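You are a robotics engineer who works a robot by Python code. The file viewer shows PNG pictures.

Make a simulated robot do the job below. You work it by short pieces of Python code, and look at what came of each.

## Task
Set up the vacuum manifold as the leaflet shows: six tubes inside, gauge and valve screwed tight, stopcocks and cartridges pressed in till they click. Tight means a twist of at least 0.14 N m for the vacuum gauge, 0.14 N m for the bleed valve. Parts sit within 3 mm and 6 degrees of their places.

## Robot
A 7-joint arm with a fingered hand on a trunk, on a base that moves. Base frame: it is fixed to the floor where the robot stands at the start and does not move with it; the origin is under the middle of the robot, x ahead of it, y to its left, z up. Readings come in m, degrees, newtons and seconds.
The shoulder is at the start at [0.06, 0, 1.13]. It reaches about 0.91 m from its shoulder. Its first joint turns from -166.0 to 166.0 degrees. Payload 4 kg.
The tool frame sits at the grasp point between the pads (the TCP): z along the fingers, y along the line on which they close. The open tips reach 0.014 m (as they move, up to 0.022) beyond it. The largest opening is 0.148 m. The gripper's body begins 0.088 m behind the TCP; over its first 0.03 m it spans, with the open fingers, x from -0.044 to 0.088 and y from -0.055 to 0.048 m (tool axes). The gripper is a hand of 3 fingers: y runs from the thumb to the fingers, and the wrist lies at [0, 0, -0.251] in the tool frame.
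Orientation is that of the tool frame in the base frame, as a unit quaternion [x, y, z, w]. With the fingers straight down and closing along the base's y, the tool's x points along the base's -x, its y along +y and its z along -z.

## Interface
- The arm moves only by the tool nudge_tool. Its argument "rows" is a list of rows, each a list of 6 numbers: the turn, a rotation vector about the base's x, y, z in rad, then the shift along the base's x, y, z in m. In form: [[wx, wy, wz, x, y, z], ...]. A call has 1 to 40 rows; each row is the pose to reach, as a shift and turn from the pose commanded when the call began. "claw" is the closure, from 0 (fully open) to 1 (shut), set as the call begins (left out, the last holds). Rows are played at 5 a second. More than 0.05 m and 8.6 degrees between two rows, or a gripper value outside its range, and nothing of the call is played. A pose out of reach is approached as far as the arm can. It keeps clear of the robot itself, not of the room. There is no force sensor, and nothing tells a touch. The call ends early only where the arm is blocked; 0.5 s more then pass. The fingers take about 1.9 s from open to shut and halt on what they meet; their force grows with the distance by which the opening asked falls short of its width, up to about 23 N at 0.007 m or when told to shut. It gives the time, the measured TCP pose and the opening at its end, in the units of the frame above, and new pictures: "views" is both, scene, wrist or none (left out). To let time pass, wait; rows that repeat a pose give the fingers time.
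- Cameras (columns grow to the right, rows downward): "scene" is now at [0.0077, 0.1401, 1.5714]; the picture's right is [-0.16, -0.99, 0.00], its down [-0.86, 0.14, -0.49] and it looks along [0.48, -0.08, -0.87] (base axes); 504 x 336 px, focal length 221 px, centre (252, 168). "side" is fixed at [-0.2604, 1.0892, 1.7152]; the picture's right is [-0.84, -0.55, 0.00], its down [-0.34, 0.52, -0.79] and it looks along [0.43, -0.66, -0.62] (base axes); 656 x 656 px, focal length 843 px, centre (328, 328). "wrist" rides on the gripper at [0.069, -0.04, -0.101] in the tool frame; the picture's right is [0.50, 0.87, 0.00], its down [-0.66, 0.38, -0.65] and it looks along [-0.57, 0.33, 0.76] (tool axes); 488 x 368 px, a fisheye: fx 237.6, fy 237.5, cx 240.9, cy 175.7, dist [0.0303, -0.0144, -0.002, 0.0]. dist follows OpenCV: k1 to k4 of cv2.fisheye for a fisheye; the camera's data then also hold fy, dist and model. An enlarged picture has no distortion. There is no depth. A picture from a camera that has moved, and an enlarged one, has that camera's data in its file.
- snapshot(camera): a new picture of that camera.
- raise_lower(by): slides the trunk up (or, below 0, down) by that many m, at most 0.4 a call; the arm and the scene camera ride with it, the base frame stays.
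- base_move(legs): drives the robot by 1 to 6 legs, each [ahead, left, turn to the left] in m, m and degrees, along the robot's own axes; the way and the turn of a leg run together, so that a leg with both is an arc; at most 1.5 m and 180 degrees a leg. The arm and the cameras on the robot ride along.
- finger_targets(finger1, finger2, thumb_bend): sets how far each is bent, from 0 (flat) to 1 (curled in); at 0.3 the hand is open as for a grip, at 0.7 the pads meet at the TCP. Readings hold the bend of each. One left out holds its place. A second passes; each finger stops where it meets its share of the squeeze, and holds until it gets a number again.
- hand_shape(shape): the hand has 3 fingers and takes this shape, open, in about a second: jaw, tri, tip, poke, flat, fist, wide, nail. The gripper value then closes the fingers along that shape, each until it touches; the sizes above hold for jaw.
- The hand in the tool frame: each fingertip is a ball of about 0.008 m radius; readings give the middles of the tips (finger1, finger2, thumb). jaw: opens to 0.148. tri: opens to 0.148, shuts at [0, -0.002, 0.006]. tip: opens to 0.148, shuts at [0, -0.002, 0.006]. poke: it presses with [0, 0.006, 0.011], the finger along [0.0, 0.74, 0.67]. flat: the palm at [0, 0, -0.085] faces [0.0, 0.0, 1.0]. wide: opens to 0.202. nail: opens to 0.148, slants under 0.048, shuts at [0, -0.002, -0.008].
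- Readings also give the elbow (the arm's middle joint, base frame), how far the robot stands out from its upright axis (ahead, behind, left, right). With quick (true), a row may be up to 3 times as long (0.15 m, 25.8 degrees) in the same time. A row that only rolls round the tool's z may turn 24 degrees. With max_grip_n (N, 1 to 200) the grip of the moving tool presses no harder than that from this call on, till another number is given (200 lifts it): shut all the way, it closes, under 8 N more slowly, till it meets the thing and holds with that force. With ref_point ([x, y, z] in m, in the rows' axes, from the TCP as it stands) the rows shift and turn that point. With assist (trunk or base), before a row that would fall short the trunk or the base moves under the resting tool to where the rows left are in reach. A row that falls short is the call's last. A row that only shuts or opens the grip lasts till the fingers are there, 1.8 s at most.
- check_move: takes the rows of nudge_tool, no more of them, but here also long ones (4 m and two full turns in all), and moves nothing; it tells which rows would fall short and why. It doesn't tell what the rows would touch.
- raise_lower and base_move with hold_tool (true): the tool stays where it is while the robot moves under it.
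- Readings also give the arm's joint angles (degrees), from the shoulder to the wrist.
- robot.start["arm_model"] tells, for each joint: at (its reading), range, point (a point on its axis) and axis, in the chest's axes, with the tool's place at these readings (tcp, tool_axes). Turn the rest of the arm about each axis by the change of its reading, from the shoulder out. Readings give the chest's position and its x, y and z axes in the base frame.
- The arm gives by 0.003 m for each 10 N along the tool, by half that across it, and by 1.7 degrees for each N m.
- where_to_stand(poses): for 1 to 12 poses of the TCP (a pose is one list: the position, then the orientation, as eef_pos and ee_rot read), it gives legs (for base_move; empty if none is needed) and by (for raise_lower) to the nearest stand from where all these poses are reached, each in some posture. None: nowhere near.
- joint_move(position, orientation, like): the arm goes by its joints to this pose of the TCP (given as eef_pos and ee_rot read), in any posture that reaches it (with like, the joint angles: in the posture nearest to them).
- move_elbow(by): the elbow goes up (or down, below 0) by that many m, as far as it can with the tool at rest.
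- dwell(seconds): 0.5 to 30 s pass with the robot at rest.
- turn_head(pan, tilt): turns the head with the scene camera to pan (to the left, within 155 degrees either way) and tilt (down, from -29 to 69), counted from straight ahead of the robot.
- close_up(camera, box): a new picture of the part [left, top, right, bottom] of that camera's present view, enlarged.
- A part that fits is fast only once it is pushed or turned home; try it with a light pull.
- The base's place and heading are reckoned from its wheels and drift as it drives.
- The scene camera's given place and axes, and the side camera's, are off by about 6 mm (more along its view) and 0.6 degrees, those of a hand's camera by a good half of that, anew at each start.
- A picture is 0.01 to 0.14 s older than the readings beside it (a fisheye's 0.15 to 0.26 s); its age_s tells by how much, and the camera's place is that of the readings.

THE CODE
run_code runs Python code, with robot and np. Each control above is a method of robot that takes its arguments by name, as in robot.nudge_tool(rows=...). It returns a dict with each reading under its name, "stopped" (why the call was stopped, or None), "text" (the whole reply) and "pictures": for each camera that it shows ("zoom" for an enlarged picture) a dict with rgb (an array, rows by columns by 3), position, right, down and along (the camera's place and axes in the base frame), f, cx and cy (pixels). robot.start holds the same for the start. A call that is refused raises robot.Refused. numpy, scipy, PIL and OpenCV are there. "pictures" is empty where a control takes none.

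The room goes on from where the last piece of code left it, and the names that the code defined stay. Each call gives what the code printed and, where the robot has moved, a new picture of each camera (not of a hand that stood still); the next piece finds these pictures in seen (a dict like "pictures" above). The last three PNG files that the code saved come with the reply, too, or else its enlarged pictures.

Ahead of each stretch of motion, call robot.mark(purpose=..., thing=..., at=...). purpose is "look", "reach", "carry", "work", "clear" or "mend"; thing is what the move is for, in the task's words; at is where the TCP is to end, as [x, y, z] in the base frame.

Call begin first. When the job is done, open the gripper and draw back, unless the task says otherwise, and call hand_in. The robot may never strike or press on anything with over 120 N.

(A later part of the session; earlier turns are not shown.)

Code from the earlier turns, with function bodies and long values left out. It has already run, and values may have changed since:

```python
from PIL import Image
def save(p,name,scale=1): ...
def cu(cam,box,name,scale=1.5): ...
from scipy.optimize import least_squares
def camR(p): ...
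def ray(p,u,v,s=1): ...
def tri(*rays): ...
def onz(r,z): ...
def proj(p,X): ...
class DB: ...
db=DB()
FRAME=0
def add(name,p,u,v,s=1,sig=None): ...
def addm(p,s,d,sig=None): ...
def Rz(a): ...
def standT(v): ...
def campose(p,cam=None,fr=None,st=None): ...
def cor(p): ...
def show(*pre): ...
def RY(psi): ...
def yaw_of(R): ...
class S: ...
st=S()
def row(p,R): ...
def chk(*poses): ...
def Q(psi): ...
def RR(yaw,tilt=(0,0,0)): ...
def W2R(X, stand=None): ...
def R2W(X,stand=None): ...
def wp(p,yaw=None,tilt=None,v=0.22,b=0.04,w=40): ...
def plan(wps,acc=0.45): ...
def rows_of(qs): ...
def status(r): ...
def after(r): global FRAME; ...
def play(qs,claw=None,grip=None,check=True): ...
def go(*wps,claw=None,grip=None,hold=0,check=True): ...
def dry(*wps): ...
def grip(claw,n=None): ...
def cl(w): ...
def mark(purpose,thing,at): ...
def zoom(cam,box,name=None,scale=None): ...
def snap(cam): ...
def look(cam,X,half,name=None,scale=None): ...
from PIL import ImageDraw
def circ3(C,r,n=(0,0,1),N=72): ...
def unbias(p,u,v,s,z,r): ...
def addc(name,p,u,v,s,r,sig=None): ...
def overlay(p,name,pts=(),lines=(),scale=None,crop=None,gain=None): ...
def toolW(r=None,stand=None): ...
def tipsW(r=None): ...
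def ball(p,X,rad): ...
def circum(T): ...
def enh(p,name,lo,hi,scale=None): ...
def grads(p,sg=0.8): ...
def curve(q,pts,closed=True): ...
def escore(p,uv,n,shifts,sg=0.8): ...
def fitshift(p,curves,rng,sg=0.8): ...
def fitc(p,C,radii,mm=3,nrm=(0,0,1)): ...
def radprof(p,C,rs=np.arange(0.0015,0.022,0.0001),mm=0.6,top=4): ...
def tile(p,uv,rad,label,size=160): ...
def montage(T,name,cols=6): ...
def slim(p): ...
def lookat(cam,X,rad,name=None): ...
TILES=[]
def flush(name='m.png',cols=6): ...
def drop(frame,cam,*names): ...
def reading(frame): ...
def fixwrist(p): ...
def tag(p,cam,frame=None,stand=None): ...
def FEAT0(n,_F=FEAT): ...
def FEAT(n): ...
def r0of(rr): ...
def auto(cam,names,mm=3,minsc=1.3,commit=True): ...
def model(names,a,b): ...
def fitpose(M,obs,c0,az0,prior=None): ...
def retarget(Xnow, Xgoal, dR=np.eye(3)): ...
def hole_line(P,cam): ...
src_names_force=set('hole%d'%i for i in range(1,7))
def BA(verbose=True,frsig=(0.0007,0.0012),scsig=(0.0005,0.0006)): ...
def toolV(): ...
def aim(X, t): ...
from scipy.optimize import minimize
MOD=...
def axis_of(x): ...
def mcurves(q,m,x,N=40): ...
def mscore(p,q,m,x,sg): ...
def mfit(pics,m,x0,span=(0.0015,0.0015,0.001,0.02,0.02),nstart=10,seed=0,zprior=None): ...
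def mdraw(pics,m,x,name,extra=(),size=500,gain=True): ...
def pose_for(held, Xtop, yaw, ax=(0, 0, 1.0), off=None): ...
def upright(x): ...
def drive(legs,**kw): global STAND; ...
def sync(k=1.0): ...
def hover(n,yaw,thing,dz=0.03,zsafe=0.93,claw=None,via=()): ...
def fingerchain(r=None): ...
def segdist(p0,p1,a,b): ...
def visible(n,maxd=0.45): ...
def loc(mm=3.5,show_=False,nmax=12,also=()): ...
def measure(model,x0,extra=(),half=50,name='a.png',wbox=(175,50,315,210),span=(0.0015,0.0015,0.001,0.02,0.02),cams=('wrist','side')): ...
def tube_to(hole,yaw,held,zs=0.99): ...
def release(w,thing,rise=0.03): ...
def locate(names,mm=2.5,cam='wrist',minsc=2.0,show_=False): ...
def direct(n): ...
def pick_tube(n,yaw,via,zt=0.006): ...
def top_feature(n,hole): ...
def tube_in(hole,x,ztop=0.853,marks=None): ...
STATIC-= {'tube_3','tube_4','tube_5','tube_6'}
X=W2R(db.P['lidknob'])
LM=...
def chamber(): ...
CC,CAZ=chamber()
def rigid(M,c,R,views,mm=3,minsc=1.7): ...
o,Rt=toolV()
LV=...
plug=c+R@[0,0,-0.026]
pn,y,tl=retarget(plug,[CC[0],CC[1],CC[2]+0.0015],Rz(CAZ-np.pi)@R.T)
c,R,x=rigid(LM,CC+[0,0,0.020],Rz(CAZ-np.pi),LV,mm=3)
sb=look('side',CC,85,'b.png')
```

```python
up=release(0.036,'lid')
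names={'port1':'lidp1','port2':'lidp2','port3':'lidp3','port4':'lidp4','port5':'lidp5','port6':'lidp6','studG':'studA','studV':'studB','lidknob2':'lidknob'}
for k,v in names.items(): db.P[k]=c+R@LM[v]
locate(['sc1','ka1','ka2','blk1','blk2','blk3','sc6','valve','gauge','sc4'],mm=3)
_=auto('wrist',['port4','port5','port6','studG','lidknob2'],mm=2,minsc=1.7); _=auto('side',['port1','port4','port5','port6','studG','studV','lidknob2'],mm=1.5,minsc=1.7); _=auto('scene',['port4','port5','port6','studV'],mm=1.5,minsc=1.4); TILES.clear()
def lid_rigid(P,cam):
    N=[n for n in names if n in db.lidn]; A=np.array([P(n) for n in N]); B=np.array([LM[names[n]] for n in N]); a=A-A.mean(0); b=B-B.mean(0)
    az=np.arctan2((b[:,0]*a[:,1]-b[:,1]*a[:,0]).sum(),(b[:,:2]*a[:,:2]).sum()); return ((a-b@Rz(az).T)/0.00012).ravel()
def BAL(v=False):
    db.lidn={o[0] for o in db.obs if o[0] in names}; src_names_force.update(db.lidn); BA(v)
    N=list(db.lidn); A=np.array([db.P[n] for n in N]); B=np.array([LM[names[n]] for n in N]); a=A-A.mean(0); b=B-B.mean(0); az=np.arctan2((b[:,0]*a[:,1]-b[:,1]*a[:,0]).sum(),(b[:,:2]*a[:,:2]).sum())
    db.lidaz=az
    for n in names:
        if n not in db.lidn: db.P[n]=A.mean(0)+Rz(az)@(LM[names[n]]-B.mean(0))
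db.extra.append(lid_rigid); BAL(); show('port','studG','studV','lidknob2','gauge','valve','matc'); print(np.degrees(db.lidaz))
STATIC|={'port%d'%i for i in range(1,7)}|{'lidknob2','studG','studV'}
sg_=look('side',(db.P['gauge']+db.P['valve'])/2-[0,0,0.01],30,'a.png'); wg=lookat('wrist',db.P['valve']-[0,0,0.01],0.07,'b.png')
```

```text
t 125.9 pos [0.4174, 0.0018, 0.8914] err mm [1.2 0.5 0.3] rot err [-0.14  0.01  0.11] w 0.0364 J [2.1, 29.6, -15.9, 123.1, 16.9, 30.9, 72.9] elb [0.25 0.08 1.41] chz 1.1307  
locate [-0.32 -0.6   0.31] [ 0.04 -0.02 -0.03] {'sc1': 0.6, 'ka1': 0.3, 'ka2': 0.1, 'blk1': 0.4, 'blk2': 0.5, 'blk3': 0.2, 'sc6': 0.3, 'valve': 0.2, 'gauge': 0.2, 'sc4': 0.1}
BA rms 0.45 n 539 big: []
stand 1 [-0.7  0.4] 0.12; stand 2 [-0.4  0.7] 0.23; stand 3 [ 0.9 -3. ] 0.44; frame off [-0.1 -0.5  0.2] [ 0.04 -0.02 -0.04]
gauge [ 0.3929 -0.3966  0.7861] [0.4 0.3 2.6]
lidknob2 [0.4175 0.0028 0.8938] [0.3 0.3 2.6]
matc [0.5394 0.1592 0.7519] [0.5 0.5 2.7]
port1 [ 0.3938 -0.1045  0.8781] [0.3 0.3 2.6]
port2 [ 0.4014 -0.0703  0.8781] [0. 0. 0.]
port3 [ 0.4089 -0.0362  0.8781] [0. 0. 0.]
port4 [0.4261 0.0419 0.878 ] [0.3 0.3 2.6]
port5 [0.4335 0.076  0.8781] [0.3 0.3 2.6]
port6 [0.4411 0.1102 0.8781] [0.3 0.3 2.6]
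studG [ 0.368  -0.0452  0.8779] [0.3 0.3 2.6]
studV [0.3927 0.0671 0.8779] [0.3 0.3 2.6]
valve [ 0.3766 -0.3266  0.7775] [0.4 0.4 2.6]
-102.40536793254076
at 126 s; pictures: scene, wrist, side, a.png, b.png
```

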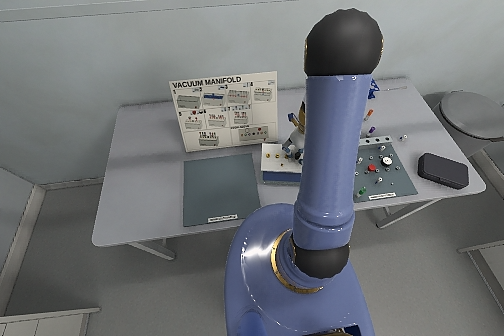

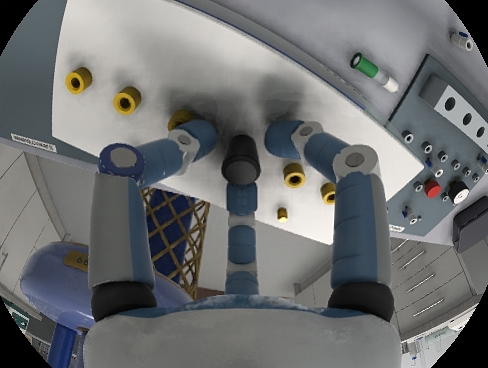

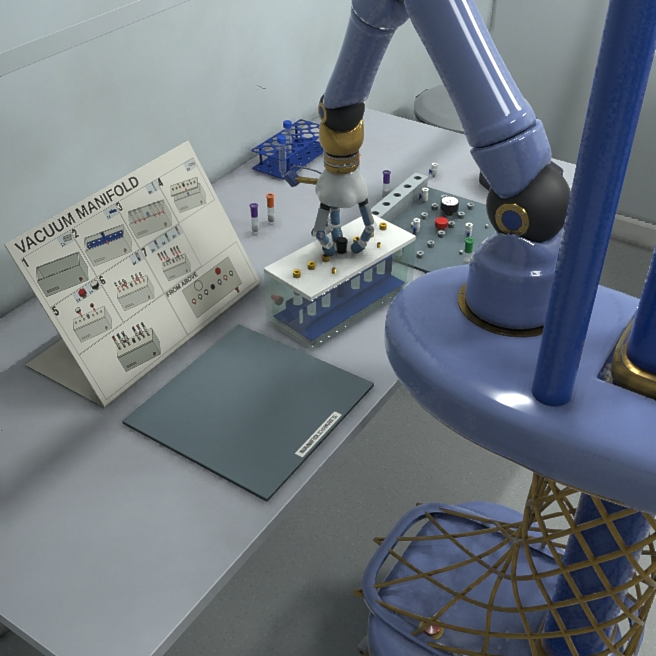

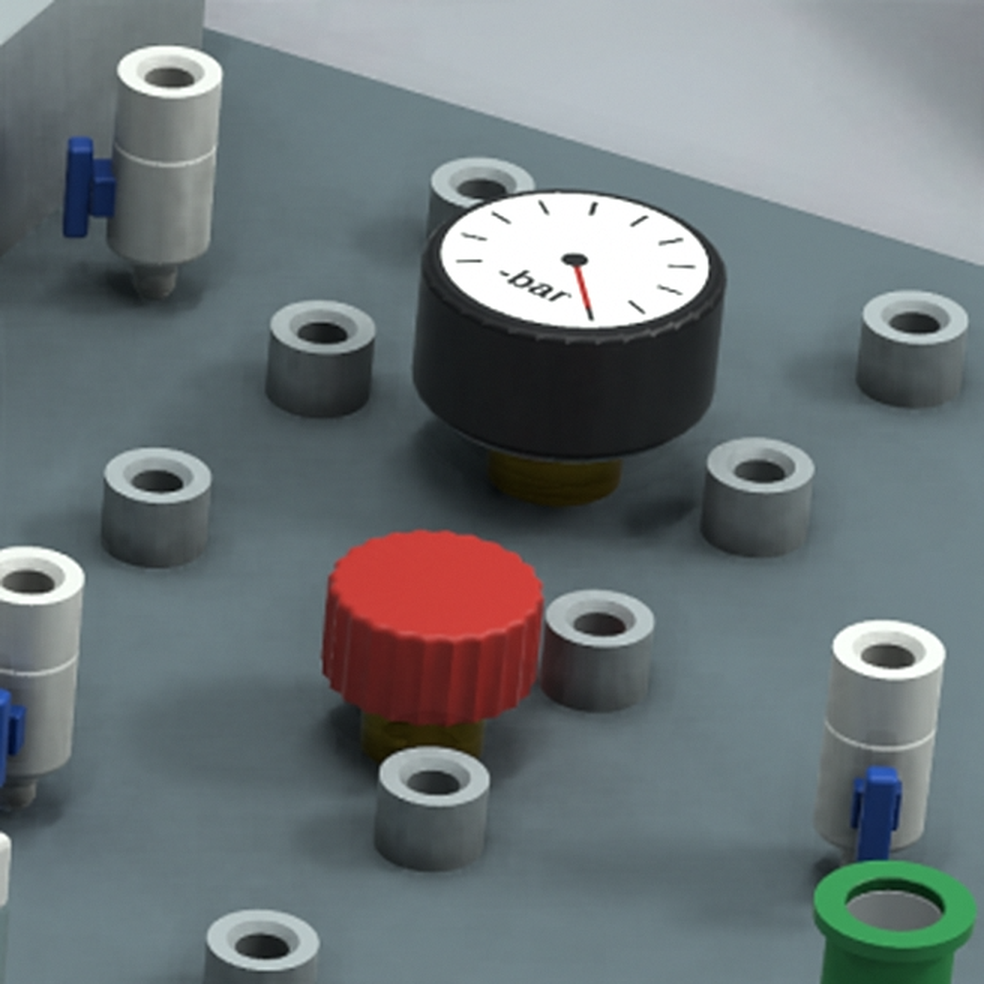

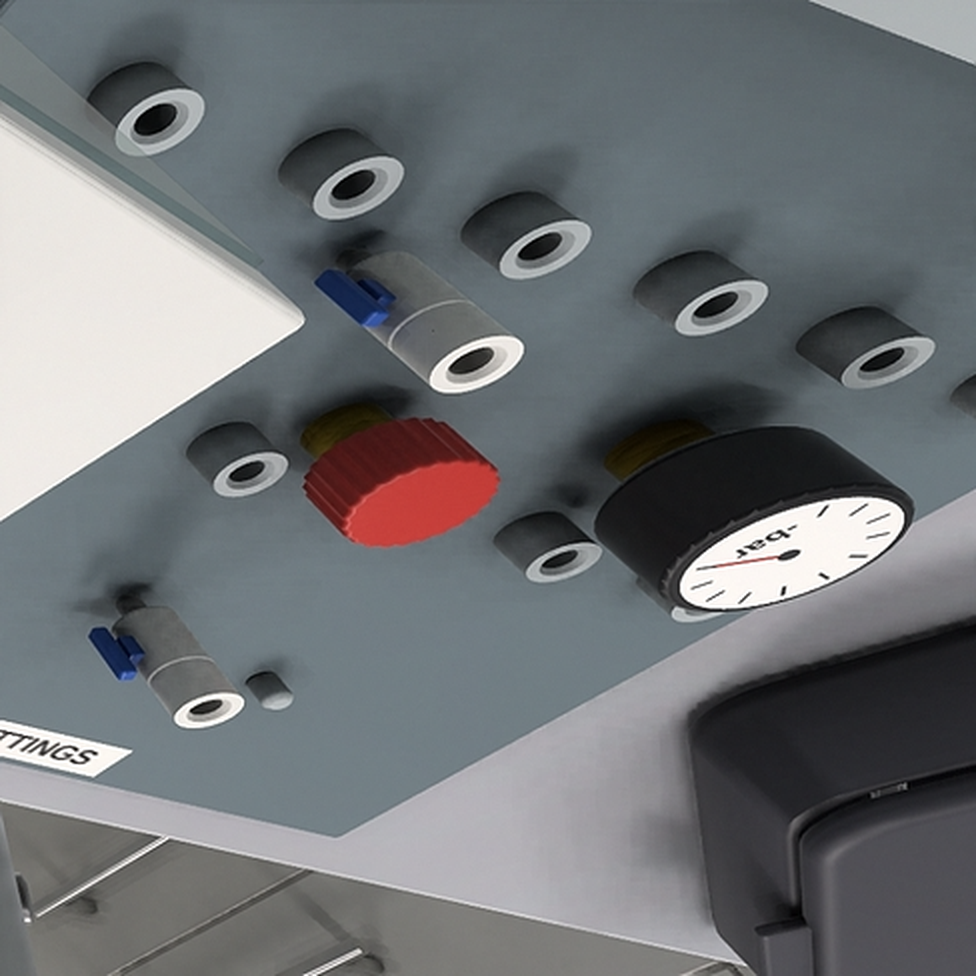

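```python
hover('gauge',-10,'vacuum gauge',dz=0.035,zsafe=0.88,via=[wp(st.p+[0,0,0.032],v=0.1,b=0.012),wp([0.41,-0.17,0.95],-105,[0,0,0],b=0.08)],claw=cl(0.054))
loc(also=['gauge'],show_=True); X=direct('gauge'); o,Rt=toolV(); print(Rt.T@(X-o)*1000)
wt=zoom('wrist',[150,40,330,220],'a.png')
```

```text
CHECK would fall short: row 25, 26, 27, 28 (row 25: joint 7 at its end (1 is at the shoulder); short by 0.001 m and 21.0 degrees; another posture of the arm reaches the last pose; with assist the robot looks for a place from which the rows are in reach)
fingertips at the last pose, as now bent (base frame): [[0.37, -0.38, 0.815], [0.413, -0.387, 0.815], [0.385, -0.422, 0.816]]
Traceback (most recent call last):
  File "code69", line 2, in <module>
    hover('gauge',-10,'vacuum gauge',dz=0.035,zsafe=0.88,via=[wp(st.p+[0,0,0.032],v=0.1,b=0.012),wp([0.41,-0.17,0.95],-105,[0,0,0],b=0.08)],claw=cl(0.054))
    ~~~~~^^^^^^^^^^^^^^^^^^^^^^^^^^^^^^^^^^^^^^^^^^^^^^^^^^^^^^^^^^^^^^^^^^^^^^^^^^^^^^^^^^^^^^^^^^^^^^^^^^^^^^^^^^^^^^^^^^^^^^^^^^^^^^^^^^^^^^^^^^^^^^^^^^
  File "code41", line 6, in hover
    go(*via,wp([X[0],X[1],zsafe],yaw,[0,0,0],b=0.05),wp(X+[0,0,dz],v=0.12),claw=claw)
    ~~^^^^^^^^^^^^^^^^^^^^^^^^^^^^^^^^^^^^^^^^^^^^^^^^^^^^^^^^^^^^^^^^^^^^^^^^^^^^^^^
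  File "code13", line 54, in go
    return play(qs,claw,grip,check)
  File "code13", line 43, in play
    if not c['text'].startswith('every row'): print('CHECK',c['text']); raise RuntimeError('not in reach')
                                                                        ^^^^^^^^^^^^^^^^^^^^^^^^^^^^^^^^^^
RuntimeError: not in reach
at 126 s; pictures: scene, wrist, side
```

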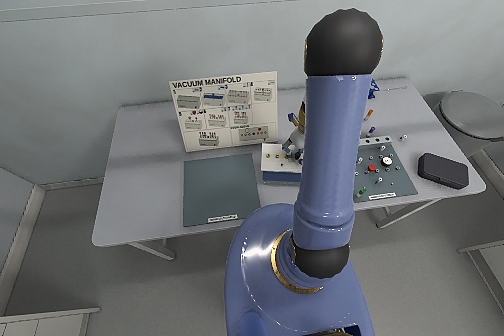

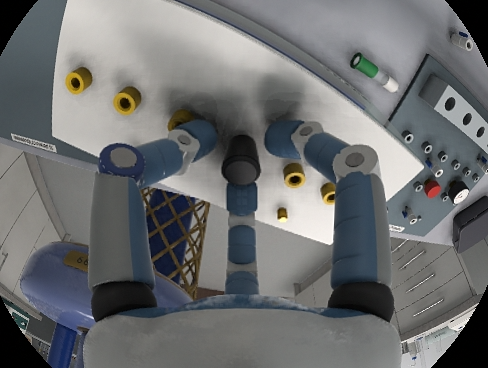

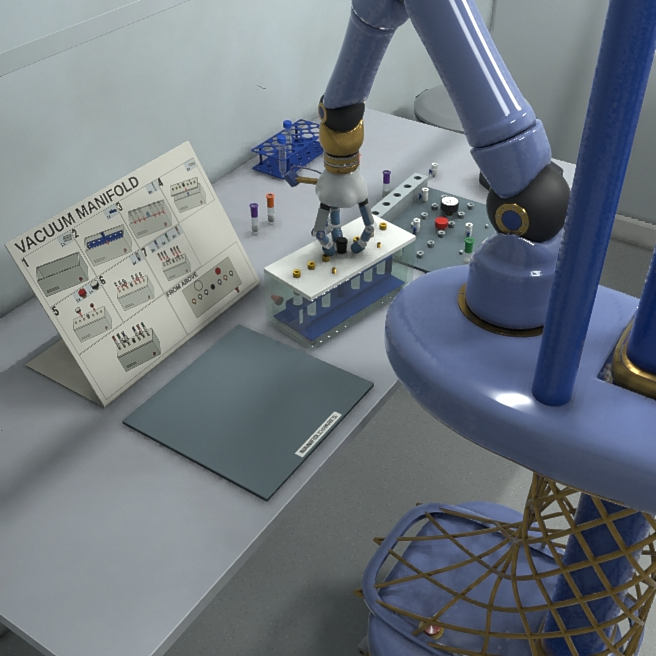

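```python
hover('gauge',-45,'vacuum gauge',dz=0.042,zsafe=0.89,via=[wp(st.p+[0,0,0.032],v=0.1,b=0.012),wp([0.41,-0.17,0.95],-120,[0,0,0],b=0.08)])
loc(also=['gauge'],show_=True); X=direct('gauge'); o,Rt=toolV(); print(Rt.T@(X-o)*1000)
wt=zoom('wrist',[150,40,330,220],'a.png')
```

```text
t 131.2 pos [0.3902, -0.3964, 0.8282] err mm [1.2 0.1 0.1] rot err [-0.15 -0.06 -0.03] w 0.0365 J [62.8, 64.6, 12.9, 63.3, -14.7, 53.5, -93.4] elb [ 0.21 -0.18  1.24] chz 1.1302  
locate [ 0.21 -0.97 -0.83] [ 0.04  0.08 -0.01] {'gauge': 0.4, 'kb5': 0.4, 'kb4': 0.3, 'kb6': 0.3, 'ka6': 0.3, 'valve': 1.7, 'blk5': 0.2, 'blk4': 0.2, 'blk6': 0.1, 'ka2': 0.7, 'kb1': 0.8, 'sc1': 1.0}
gauge direct-map [ 0.1 -0.   0. ] score 4.6
[-0.3768 -0.1969 42.1599]
at 131 s; pictures: scene, wrist, side, m.png, a.png
```

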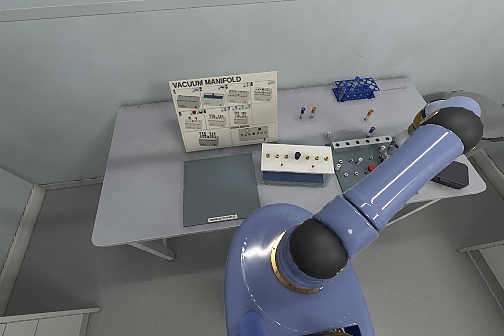

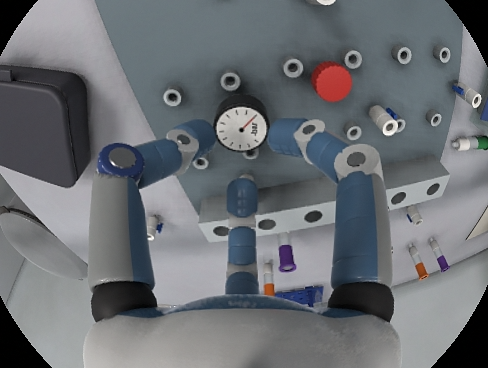

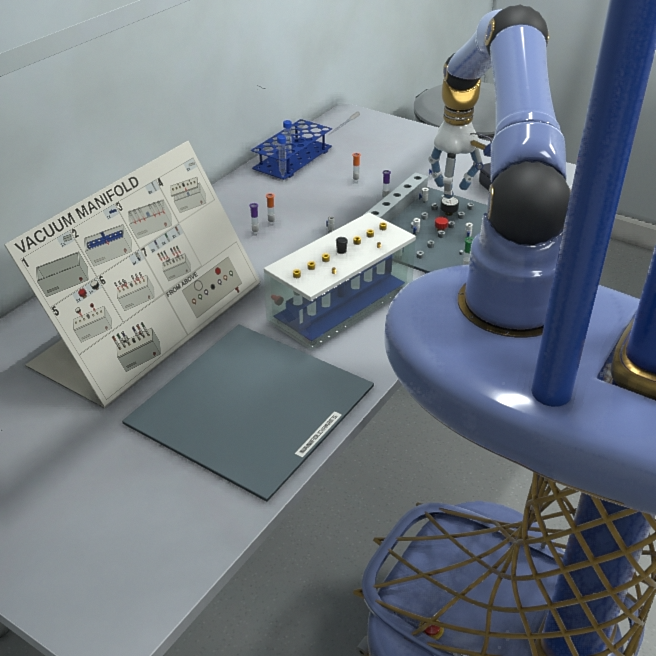

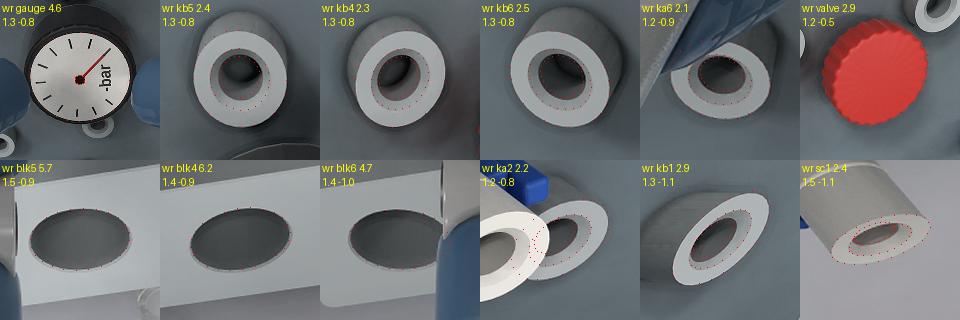

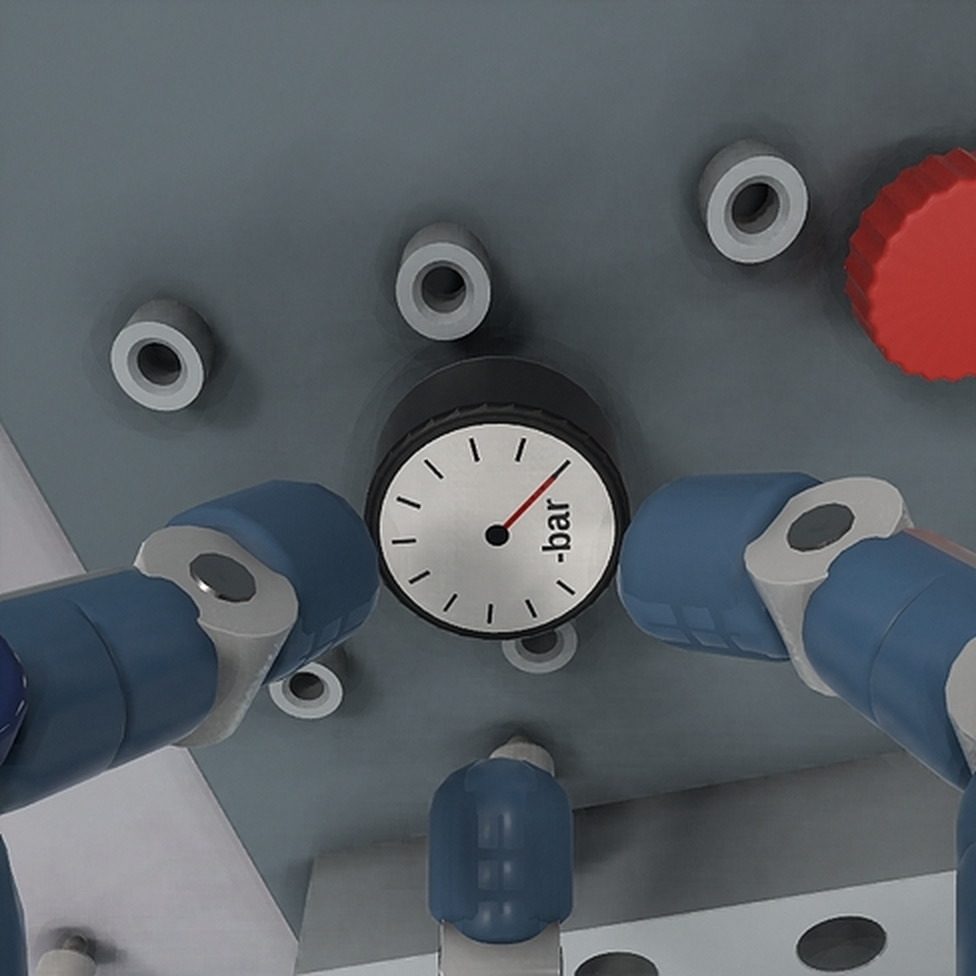

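```python
MOD['gauge']=dict(circ=[(0.0175,0,2),(0.0017,0,.5),(0.0199,0.002,.7),(0.0199,0.019,.7),(0.0087,0.034,.4)],sil=[(0.02,0.003,0.018,1),(0.0087,0.024,0.033,.5)],L=0.034,sat=6.0)
MOD['valve']=dict(circ=[(0.0132,0,1.5),(0.0138,0.0135,1),(0.008,0.0256,.5)],sil=[(0.014,0.002,0.013,1),(0.008,0.017,0.025,.7)],L=0.0256,sat=4.0)
pn=aim(X,[0,0,0.0005]); go(wp(pn,v=0.05),claw=cl(0.054)); grip(1.0,200); print(circum(st.r['fingertips']),st.r['fingertips']); STATIC.discard('gauge')
loc(); x,held=measure('gauge',np.r_[X,0,0],half=30,wbox=(175,90,315,230))
```

```text
t 132.7 pos [0.3871, -0.395, 0.7859] err mm [-2.   2.  -0.5] rot err [-0.15 -0.06 -0.18] w 0.0544 J [62.4, 69.1, 12.3, 61.9, -15.2, 50.2, -93.3] elb [ 0.22 -0.18  1.22] chz 1.1302  
t 134.2 pos [0.3881, -0.3958, 0.7868] err mm [-1.   1.2  0.4] rot err [-0.15 -0.06 -0.18] w 0.0355 J [62.4, 69.3, 12.3, 61.7, -15.2, 50.3, -93.3] elb [ 0.22 -0.18  1.21] chz 1.1302  
(array([-0.0007,  0.0006]), np.float64(0.024225396024840477)) [[0.0205, 0.0123, 0.005], [-0.0216, 0.0129, 0.0055], [0.0, -0.0236, 0.0045]]
locate [ 1.38 -0.76  0.07] [ 0.08  0.02 -0.02] {'kb5': 0.4, 'kb4': 0.3, 'kb6': 0.4, 'ka6': 0.6, 'valve': 0.8, 'kb3': 0.4, 'blk5': 0.2, 'blk4': 0.2, 'kb2': 0.1, 'blk2': 0.7, 'blk1': 1.2, 'ora1': 0.9}
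fit -5.89 top [ 0.3929 -0.396   0.787 ] tilt [0.55 0.42] others [(np.float64(-5.87), 0.1), (np.float64(-5.85), 0.1), (np.float64(-5.84), 0.1)]
in hand [-0.6 -0.  -1. ] [-0.2  0.5]
at 134 s; pictures: scene, wrist, side, a.png
```

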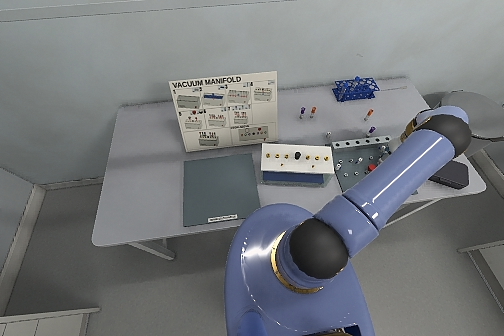

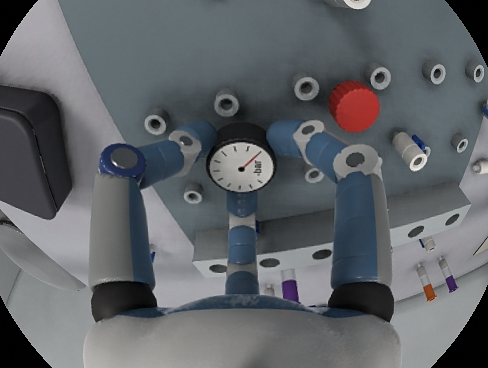

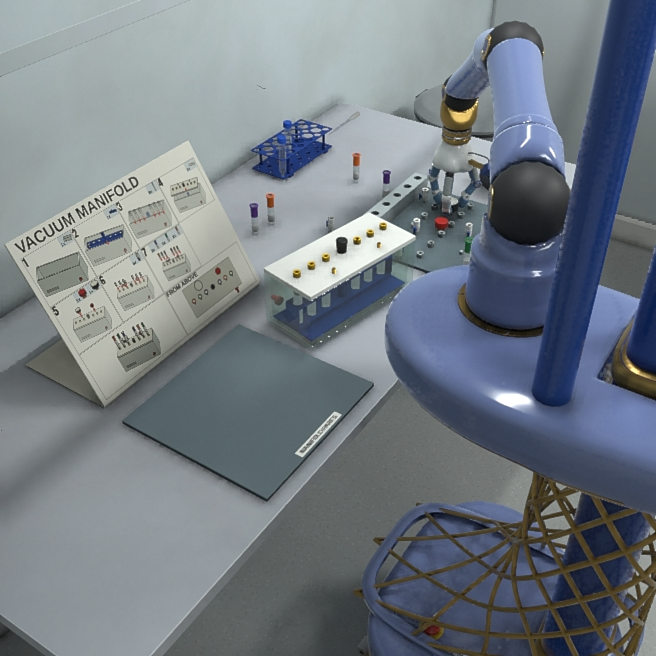

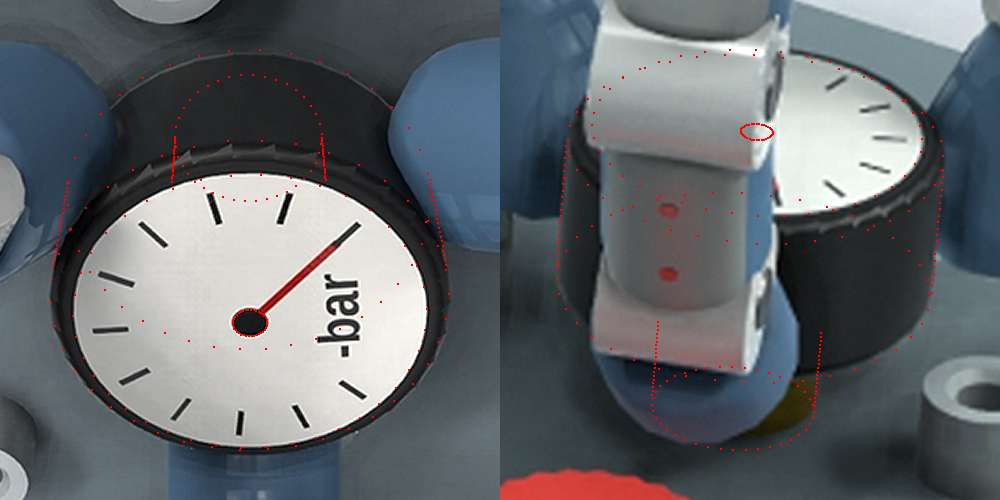

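```python
S_=db.P['studG']; pn,y,tl=pose_for(dict(top=held['top'],ax=np.array([0,0,-1.])),S_+[0,0,0.034+0.006],20); p=st.p
W=[wp([p[0],p[1],0.82],v=0.1,b=0.01),wp([p[0]-0.003,p[1]+0.10,0.94],-25,b=0.07),wp([pn[0],pn[1]-0.005,0.955],y,b=0.025),wp(pn,v=0.07)]
mark('carry','vacuum gauge',pn-[0,0,0.007]); go(*W)
loc(show_=True); o,Rt=toolV(); x,held=measure('gauge',np.r_[o+Rt@held['top'],0,0],[circ3(S_,0.003)],half=30,wbox=(175,90,315,230),cams=('wrist','side','scene'))
bot=x[:3]-axis_of(x)*0.034; print('bottom-stud',((bot-S_)*1000).round(1))
```

```text
t 137.6 pos [0.3686, -0.0462, 0.9163] err mm [ 2.4 -1.1 -0.6] rot err [ 0.23  0.04 -0.19] w 0.0355 J [53.7, 24.0, 32.1, 130.1, -24.0, 31.7, -113.1] elb [ 0.17 -0.02  1.43] chz 1.1302  
locate [ 1.2   1.59 -0.86] [-0.09 -0.01 -0.02] {'studG': 20.7, 'port1': 1.7, 'studV': 0.6, 'port5': 0.7, 'port6': 0.2, 'sc5': 0.2, 'ka1': 0.3, 'blk1': 0.2, 'blk2': 0.3, 'sc1': 0.6, 'ora1': 1.6}
fit -9.5 top [ 0.3698 -0.0436  0.9183] tilt [-0.68 -0.15] others [(np.float64(-9.44), 0.2), (np.float64(-9.41), 0.2), (np.float64(-9.38), 0.2)]
in hand [-1.4  0.7  0.1] [0.7 0.3]
bottom-stud [2.2 1.6 6.4]
at 138 s; pictures: scene, wrist, side, m.png, a.png
```

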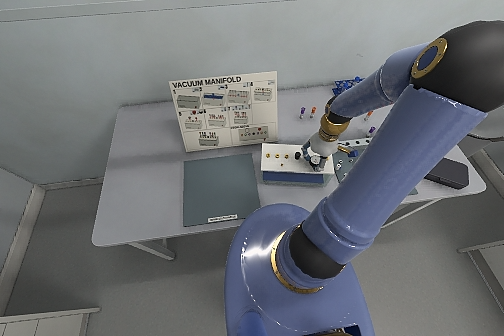

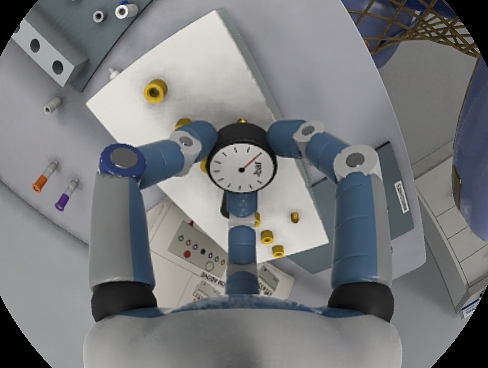

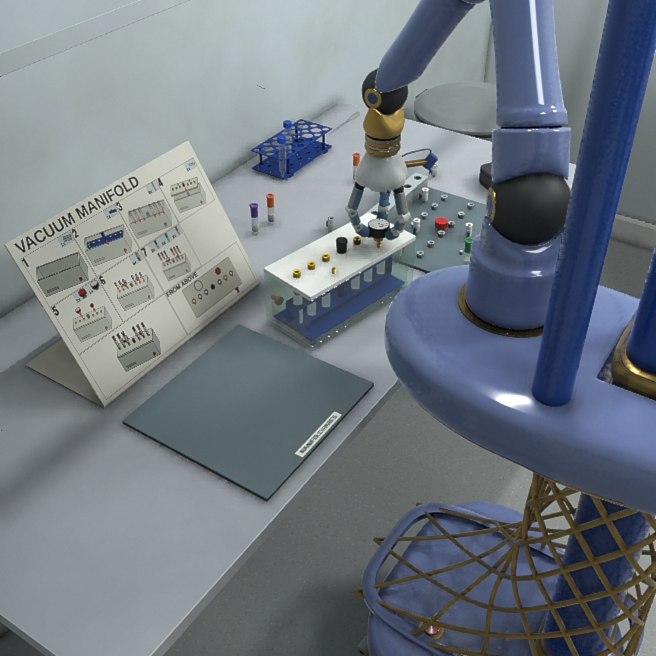

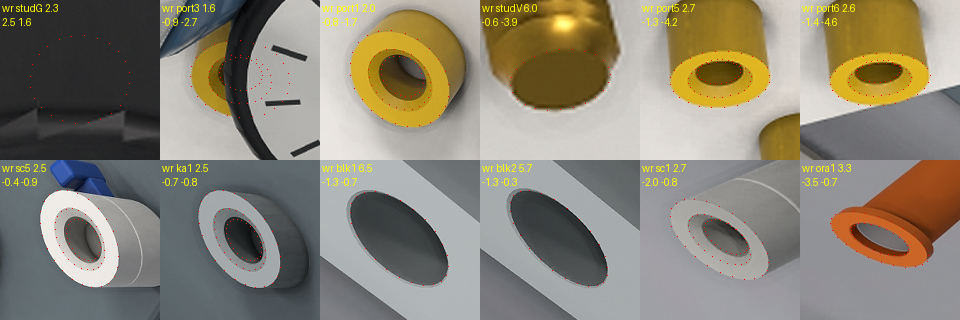

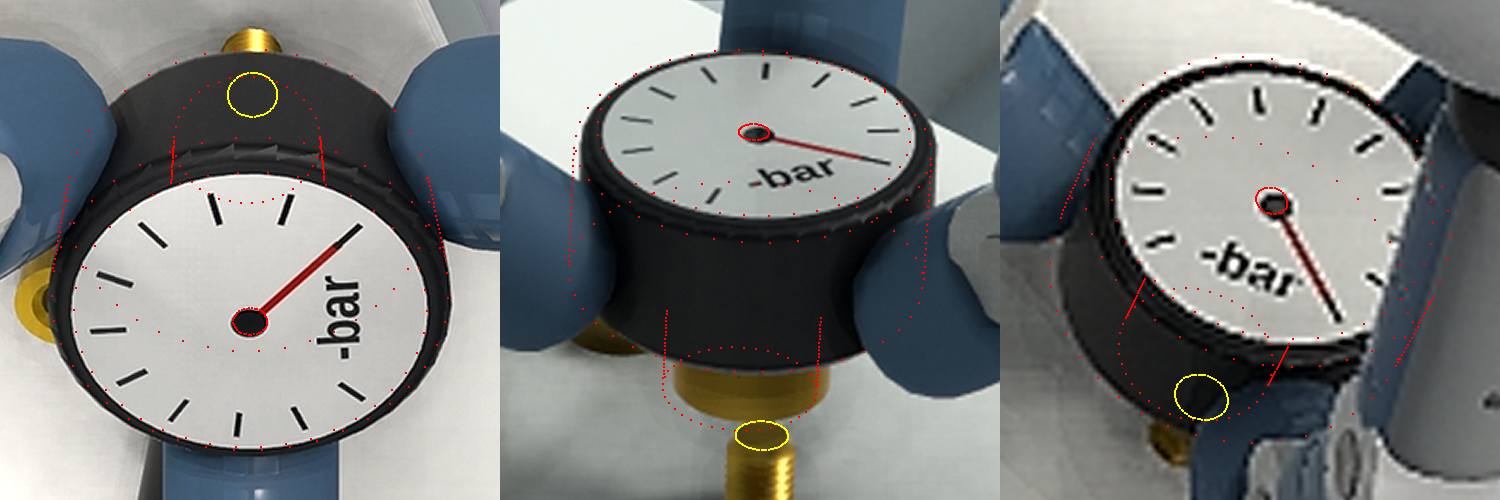

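```python
def locate(names,mm=2.5,cam='wrist',minsc=1.9,show_=False):
    out=auto(cam,names,mm=mm,commit=False); good={n:v for n,v in out.items() if v[2]>minsc}; st.found=out; key=(cam,FRAME); bad=[]
    def res(x):
        r=[]
        for n,(p,uv,sc,e) in good.items():
            o,R=campose(p,None,{key:x}); c=(db.P[n]-o)@R; pxm=p['f']/c[2]; r+=list((c[:2]/c[2]*p['f']+[p['cx'],p['cy']]-uv)/max(0.4,pxm*0.0002))
        return np.r_[r,x/np.array([0.0012]*3+[0.0016]*3)]
    while True:
        sol=least_squares(res,np.zeros(6),x_scale=1e-3,loss='soft_l1',f_scale=1.5); e=np.linalg.norm(sol.fun[:-6].reshape(-1,2),axis=1)
        if len(e) and e.max()>3.5: n=list(good)[e.argmax()]; bad.append((n,round(float(e.max()),1))); good.pop(n)
        else: break
    db.fr[key]=sol.x
    for n,(p,uv,sc,_e) in good.items(): pxm=p['f']/np.linalg.norm(db.P[n]-p['position']); add(n,p,uv[0],uv[1],1,max(0.4,pxm*0.0002))
    print('locate',(sol.x[:3]*1000).round(2),np.degrees(sol.x[3:]).round(2),' '.join('%s:%.1f'%(n,v) for n,v in zip(good,e)),'rejected',bad)
    if show_: flush()
    else: TILES.clear()
STATIC.discard('studG'); loc(nmax=16)
MOD['gauge']=dict(circ=[(0.0175,0,2),(0.0017,0,.7),(0.0199,0.002,.5),(0.0199,0.019,.5),(0.0087,0.033,.6)],sil=[(0.02,0.003,0.018,1),(0.0087,0.026,0.032,.8)],L=0.033,sat=6.0)
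x,held=measure('gauge',x,[circ3(S_,0.003)],half=30,wbox=(175,90,315,230),cams=('wrist','side','scene'))
bot=x[:3]-axis_of(x)*0.033; print('bottom-stud',((bot-S_)*1000).round(1))
for p in st.pics: 
    uv,sc=fitc(p,x[:3],[0.0175,0.0017],2); print(p['cam'],((onz(ray(cor(p),*uv),x[2])-S_)*1000).round(1),sc)
sa=look('side',bot,14,'b.png')
```

```text
locate [ 1.36  1.95 -0.75] [-0.03 -0.03 -0.01] port1:0.8 studV:0.6 port5:0.5 port6:0.2 sc5:0.6 ka1:0.5 blk1:0.0 blk2:0.4 sc1:0.6 pur1:0.2 ora1:1.6 rejected []
fit -9.55 top [ 0.3699 -0.0434  0.9184] tilt [-0.77 -0.06] others [(np.float64(-9.54), 0.1), (np.float64(-9.53), 0.1), (np.float64(-9.43), 0.2)]
in hand [-1.4  0.7  0.1] [0.8 0.4]
bottom-stud [2.3 1.8 7.5]
wrist [ 2.1  1.9 40.5] 4.4327776847232245
side [ 0.9  2.  40.5] 3.8041402126763
scene [ 0.8  1.3 40.5] 2.3463424941708997
at 138 s; pictures: a.png, b.png
```

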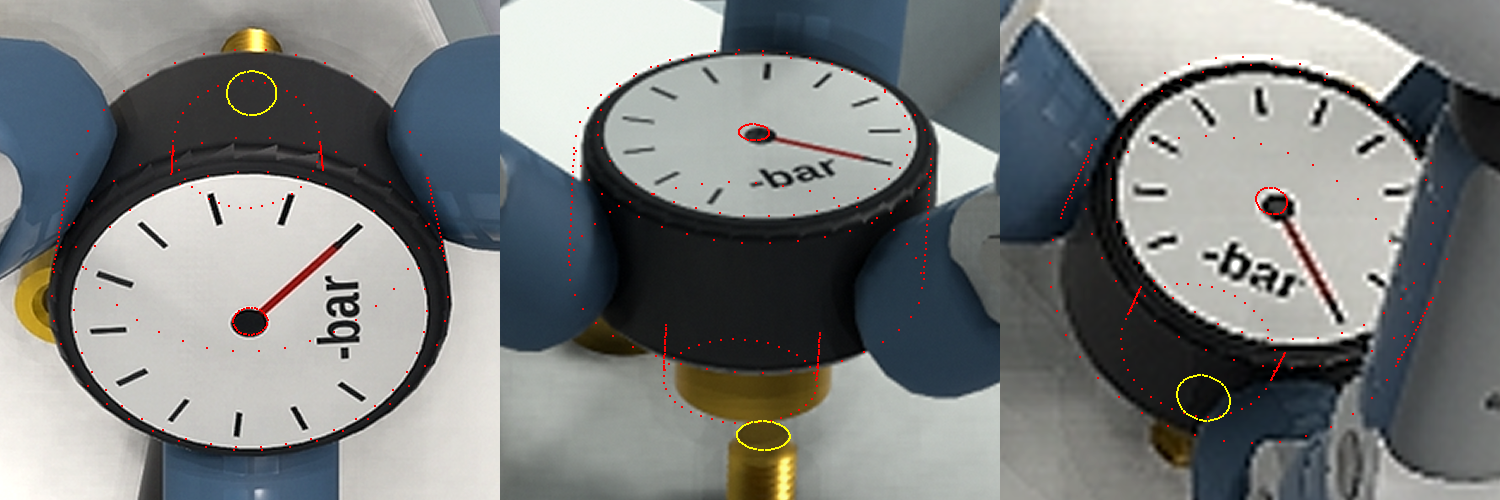

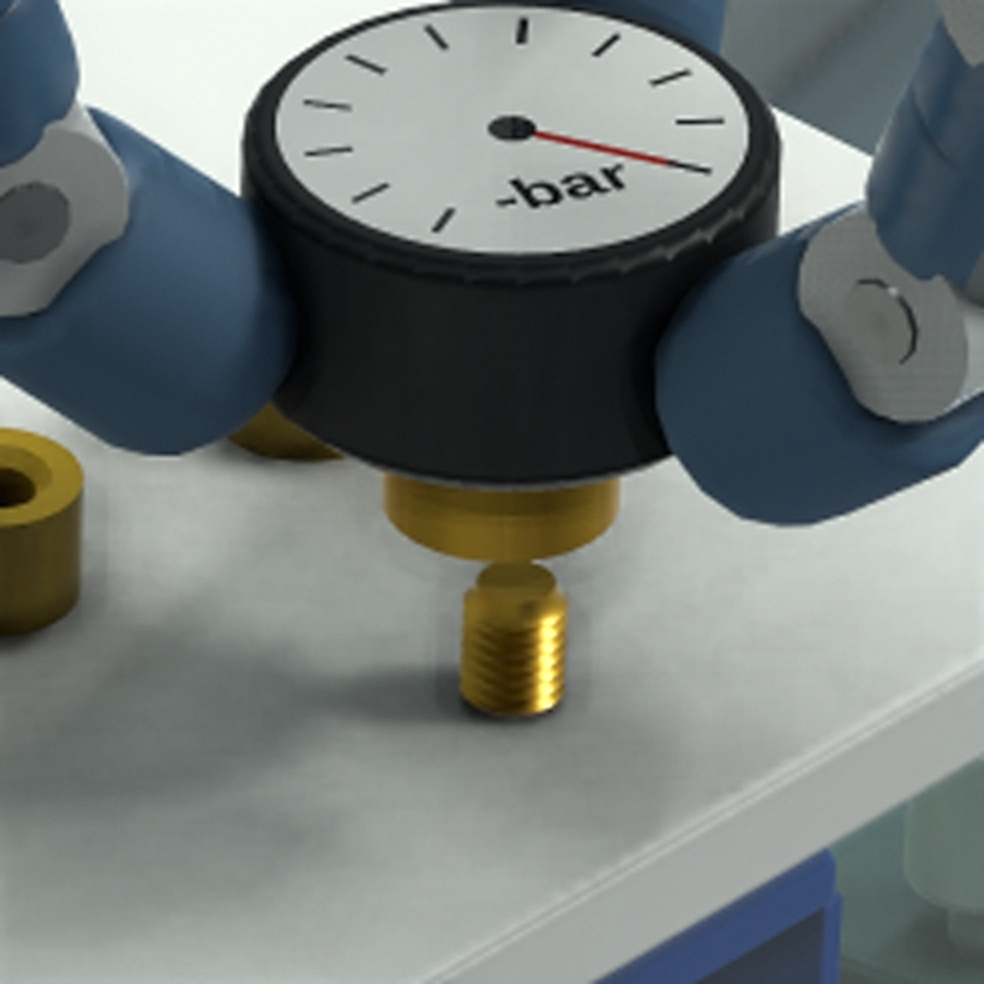

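```python
def mfit(pics,m,x0,span=(0.0015,0.0015,0.001,0.02,0.02),seed=0):
    qs=[cor(p) for p in pics]; rng=np.random.default_rng(seed); span=np.r_[span,0.001]; x0=np.r_[np.array(x0,float)[:5],0]
    def pm(q): return q['f']/((x0[:3]-q['position'])@q['along'])/1000
    def cost(y,mm):
        x=x0+y*span; s=0
        for p,q in zip(pics,qs): s-=mscore(p,q,m,x[:5]+([0,0,x[5],0,0] if p['cam']=='wrist' else 0),round(max(0.8,mm*pm(q)),1))
        return s+0.01*(y**2).sum()+0.01*y[5]**2
    c=[(cost(y,0.4),y) for y in np.r_[np.zeros((1,6)),rng.normal(size=(300,6))*0.8]]; c.sort(key=lambda t:t[0]); best=[]
    for _,y in c[:4]:
        for mm,stp,it in((0.4,0.4,160),(0.12,0.2,220)): y=minimize(cost,y,args=(mm,),method='Nelder-Mead',options=dict(initial_simplex=np.r_[[y],y+np.eye(6)*stp],maxfev=it,xatol=0.01,fatol=1e-3)).x
        best.append((cost(y,0.12),y))
    best.sort(key=lambda t:t[0]); x=x0+best[0][1]*span; st.dzw=x[5]
    print('fit %.2f'%best[0][0],'top',x[:3],'tilt',np.degrees(x[3:5]).round(2),'dz wrist %.1f'%(x[5]*1000),'others',' '.join('%.2f/%.1f'%(b[0],np.linalg.norm((b[1]-best[0][1])[:3]*span[:3])*1000) for b in best[1:])); return x[:5]
_md=mdraw
def mdraw(pics,m,x,name,extra=(),size=500,gain=True):
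    T=[]
    for p in pics:
        q=cor(p); cv=[c[0] for c in mcurves(q,m,np.array(x)+([0,0,st.dzw,0,0] if p['cam']=='wrist' else 0))]; ex=[proj(q,e) for e in extra]; A=np.concatenate(cv+ex); c=(A.max(0)+A.min(0))/2; rad=(A.max(0)-A.min(0)).max()/2*1.25
        box=(c[0]-rad,c[1]-rad,c[0]+rad,c[1]+rad); s=size/(2*rad); im=Image.fromarray(p['rgb']).transform((size,size),Image.EXTENT,box,Image.BICUBIC)
        if gain: a=np.array(im).astype(float); hi=np.percentile(a,99); im=Image.fromarray(np.clip(a*245/hi,0,255).astype(np.uint8))
        d=ImageDraw.Draw(im)
        for L,col in [(cv,(255,0,0)),(ex,(0,255,255))]:
            for cc in L:
                for u,v in cc: uu,vv=(u-box[0])*s,(v-box[1])*s; d.rectangle([uu-0.5,vv-0.5,uu+0.5,vv+0.5],fill=col)
        T.append(im)
    montage(T,name,3)
GB=(175,90,315,230); C3=('wrist','side','scene')
x,held=measure('gauge',x,[circ3(S_,0.003)],half=30,wbox=GB,cams=C3,name='b.png'); bot=x[:3]-axis_of(x)*0.033; print('bottom-stud',((bot-S_)*1000).round(1))
pn,y,tl=retarget(bot,S_+[0,0,0.002],np.eye(3)); go(wp(pn,y,tl,v=0.015))
loc(nmax=16); x,held=measure('gauge',np.r_[S_+[0,0,0.035],x[3:]],[circ3(S_,0.003)],half=30,wbox=GB,cams=C3); bot=x[:3]-axis_of(x)*0.033; print('bottom-stud',((bot-S_)*1000).round(1))
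```

```text
fit -11.15 top [ 0.3694 -0.0442  0.9178] tilt [0.44 0.38] dz wrist 1.9 others -11.15/0.0 -11.14/0.0 -11.13/0.1
in hand [-0.7  0.2  0.6] [-0.5  0.4]
bottom-stud [1.1 0.8 6.9]
t 138.4 pos [0.3658, -0.0446, 0.9124] err mm [0.7 1.3 0.4] rot err [ 0.23  0.04 -0.19] w 0.0355 J [53.5, 24.4, 31.5, 130.6, -24.7, 30.7, -112.8] elb [ 0.17 -0.02  1.42] chz 1.1302  
locate [ 0.27 -0.77  0.21] [-0.   -0.01  0.01] port3:0.5 port1:0.6 studV:0.4 port5:0.3 port6:0.2 sc5:0.6 ka1:0.4 blk1:0.1 blk2:0.4 sc1:0.6 pur1:0.2 ora1:1.1 rejected []
fit -11.18 top [ 0.3672 -0.0455  0.9127] tilt [0.36 0.42] dz wrist -0.1 others -11.18/0.0 -11.17/0.0 -11.16/0.0
in hand [-0.7  0.2 -1.3] [-0.5  0.4]
bottom-stud [-1.  -0.6  1.8]
at 138 s; pictures: scene, wrist, side, b.png, a.png
```

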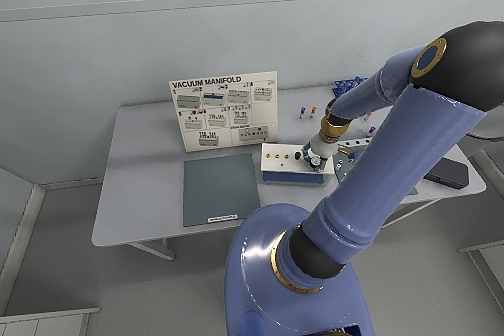

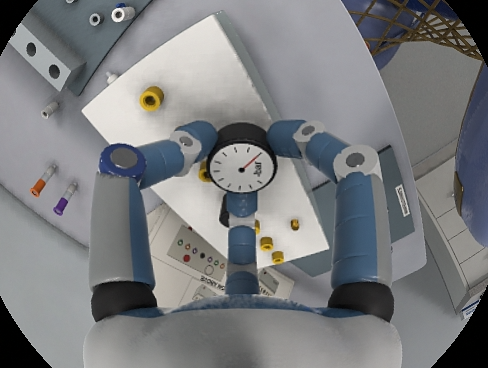

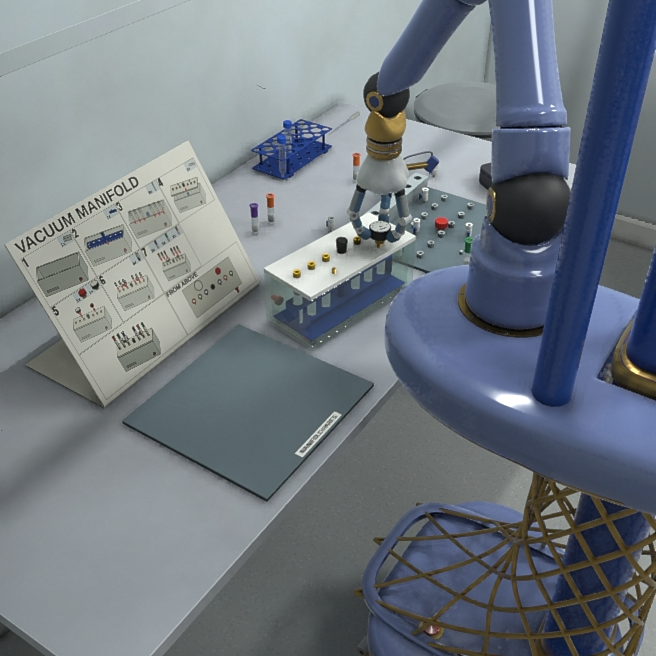

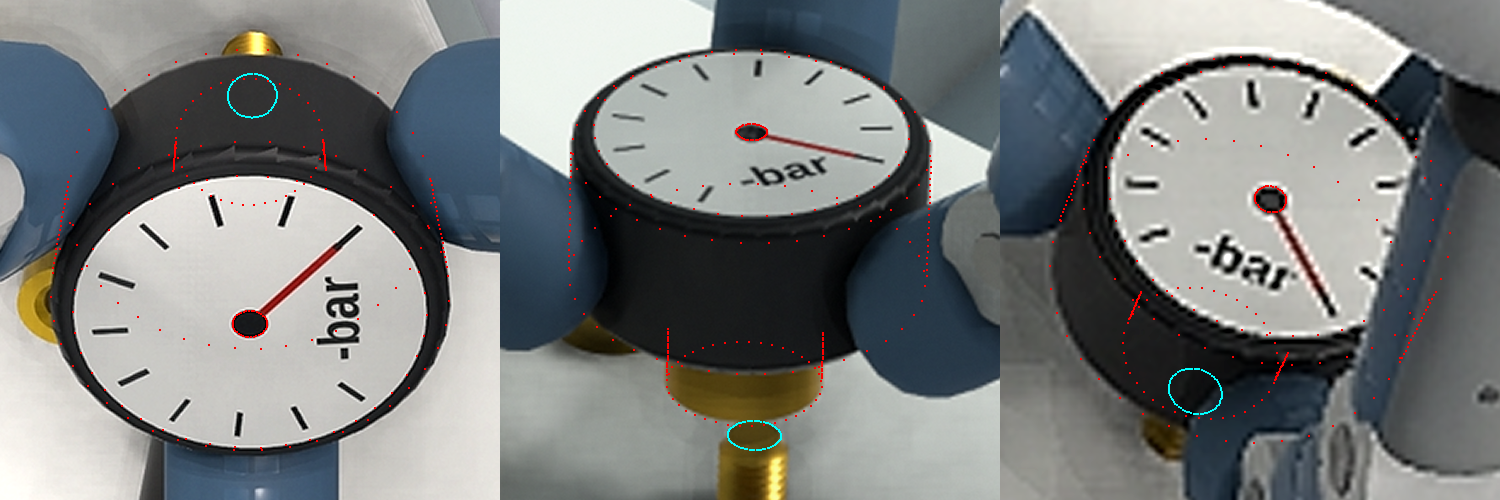

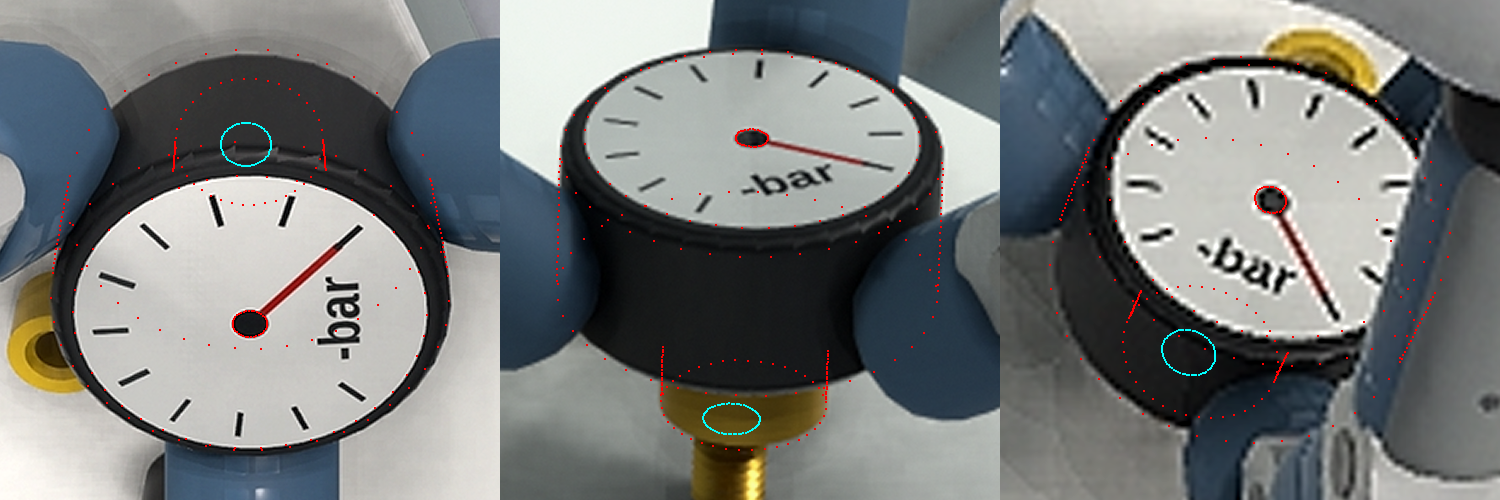

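```python
pn,y,tl=retarget(bot,S_+[0,0,0.0005],upright(x)); go(wp(pn,y,tl,v=0.01,b=0.0003),wp(pn-[0,0,0.0035],v=0.01),hold=2)
loc(nmax=16); x,held=measure('gauge',np.r_[S_+[0,0,0.031],0,0],[circ3(S_,0.003)],half=30,wbox=GB,cams=C3); bot=x[:3]-axis_of(x)*0.033; print('bottom-stud',((bot-S_)*1000).round(1),st.r['fingertips'])
```

```text
t 139.5 pos [0.3673, -0.0458, 0.9072] err mm [ 1.4 -0.3  0. ] rot err [ 0.15 -0.23 -0.19] w 0.0354 J [53.7, 25.2, 31.3, 130.6, -24.9, 29.6, -112.9] elb [ 0.18 -0.03  1.42] chz 1.1302  
locate [ 0.54 -0.45  0.68] [-0.05 -0.03  0.04] port1:0.3 studV:0.6 port5:0.1 port6:0.1 sc5:0.6 ka1:0.4 blk1:0.3 blk2:0.2 sc1:0.7 pur1:0.0 ora1:1.4 rejected []
fit -11.11 top [ 0.3685 -0.045   0.9086] tilt [-0.16 -0.14] dz wrist -0.3 others -11.11/0.0 -11.10/0.0 -11.10/0.0
in hand [-0.8  0.6 -1.4] [-0.4  0.3]
bottom-stud [ 0.5  0.2 -2.3] [[0.0205, 0.0129, 0.0048], [-0.0219, 0.0134, 0.0053], [0.0, -0.0236, 0.0045]]
at 140 s; pictures: scene, wrist, side, a.png
```

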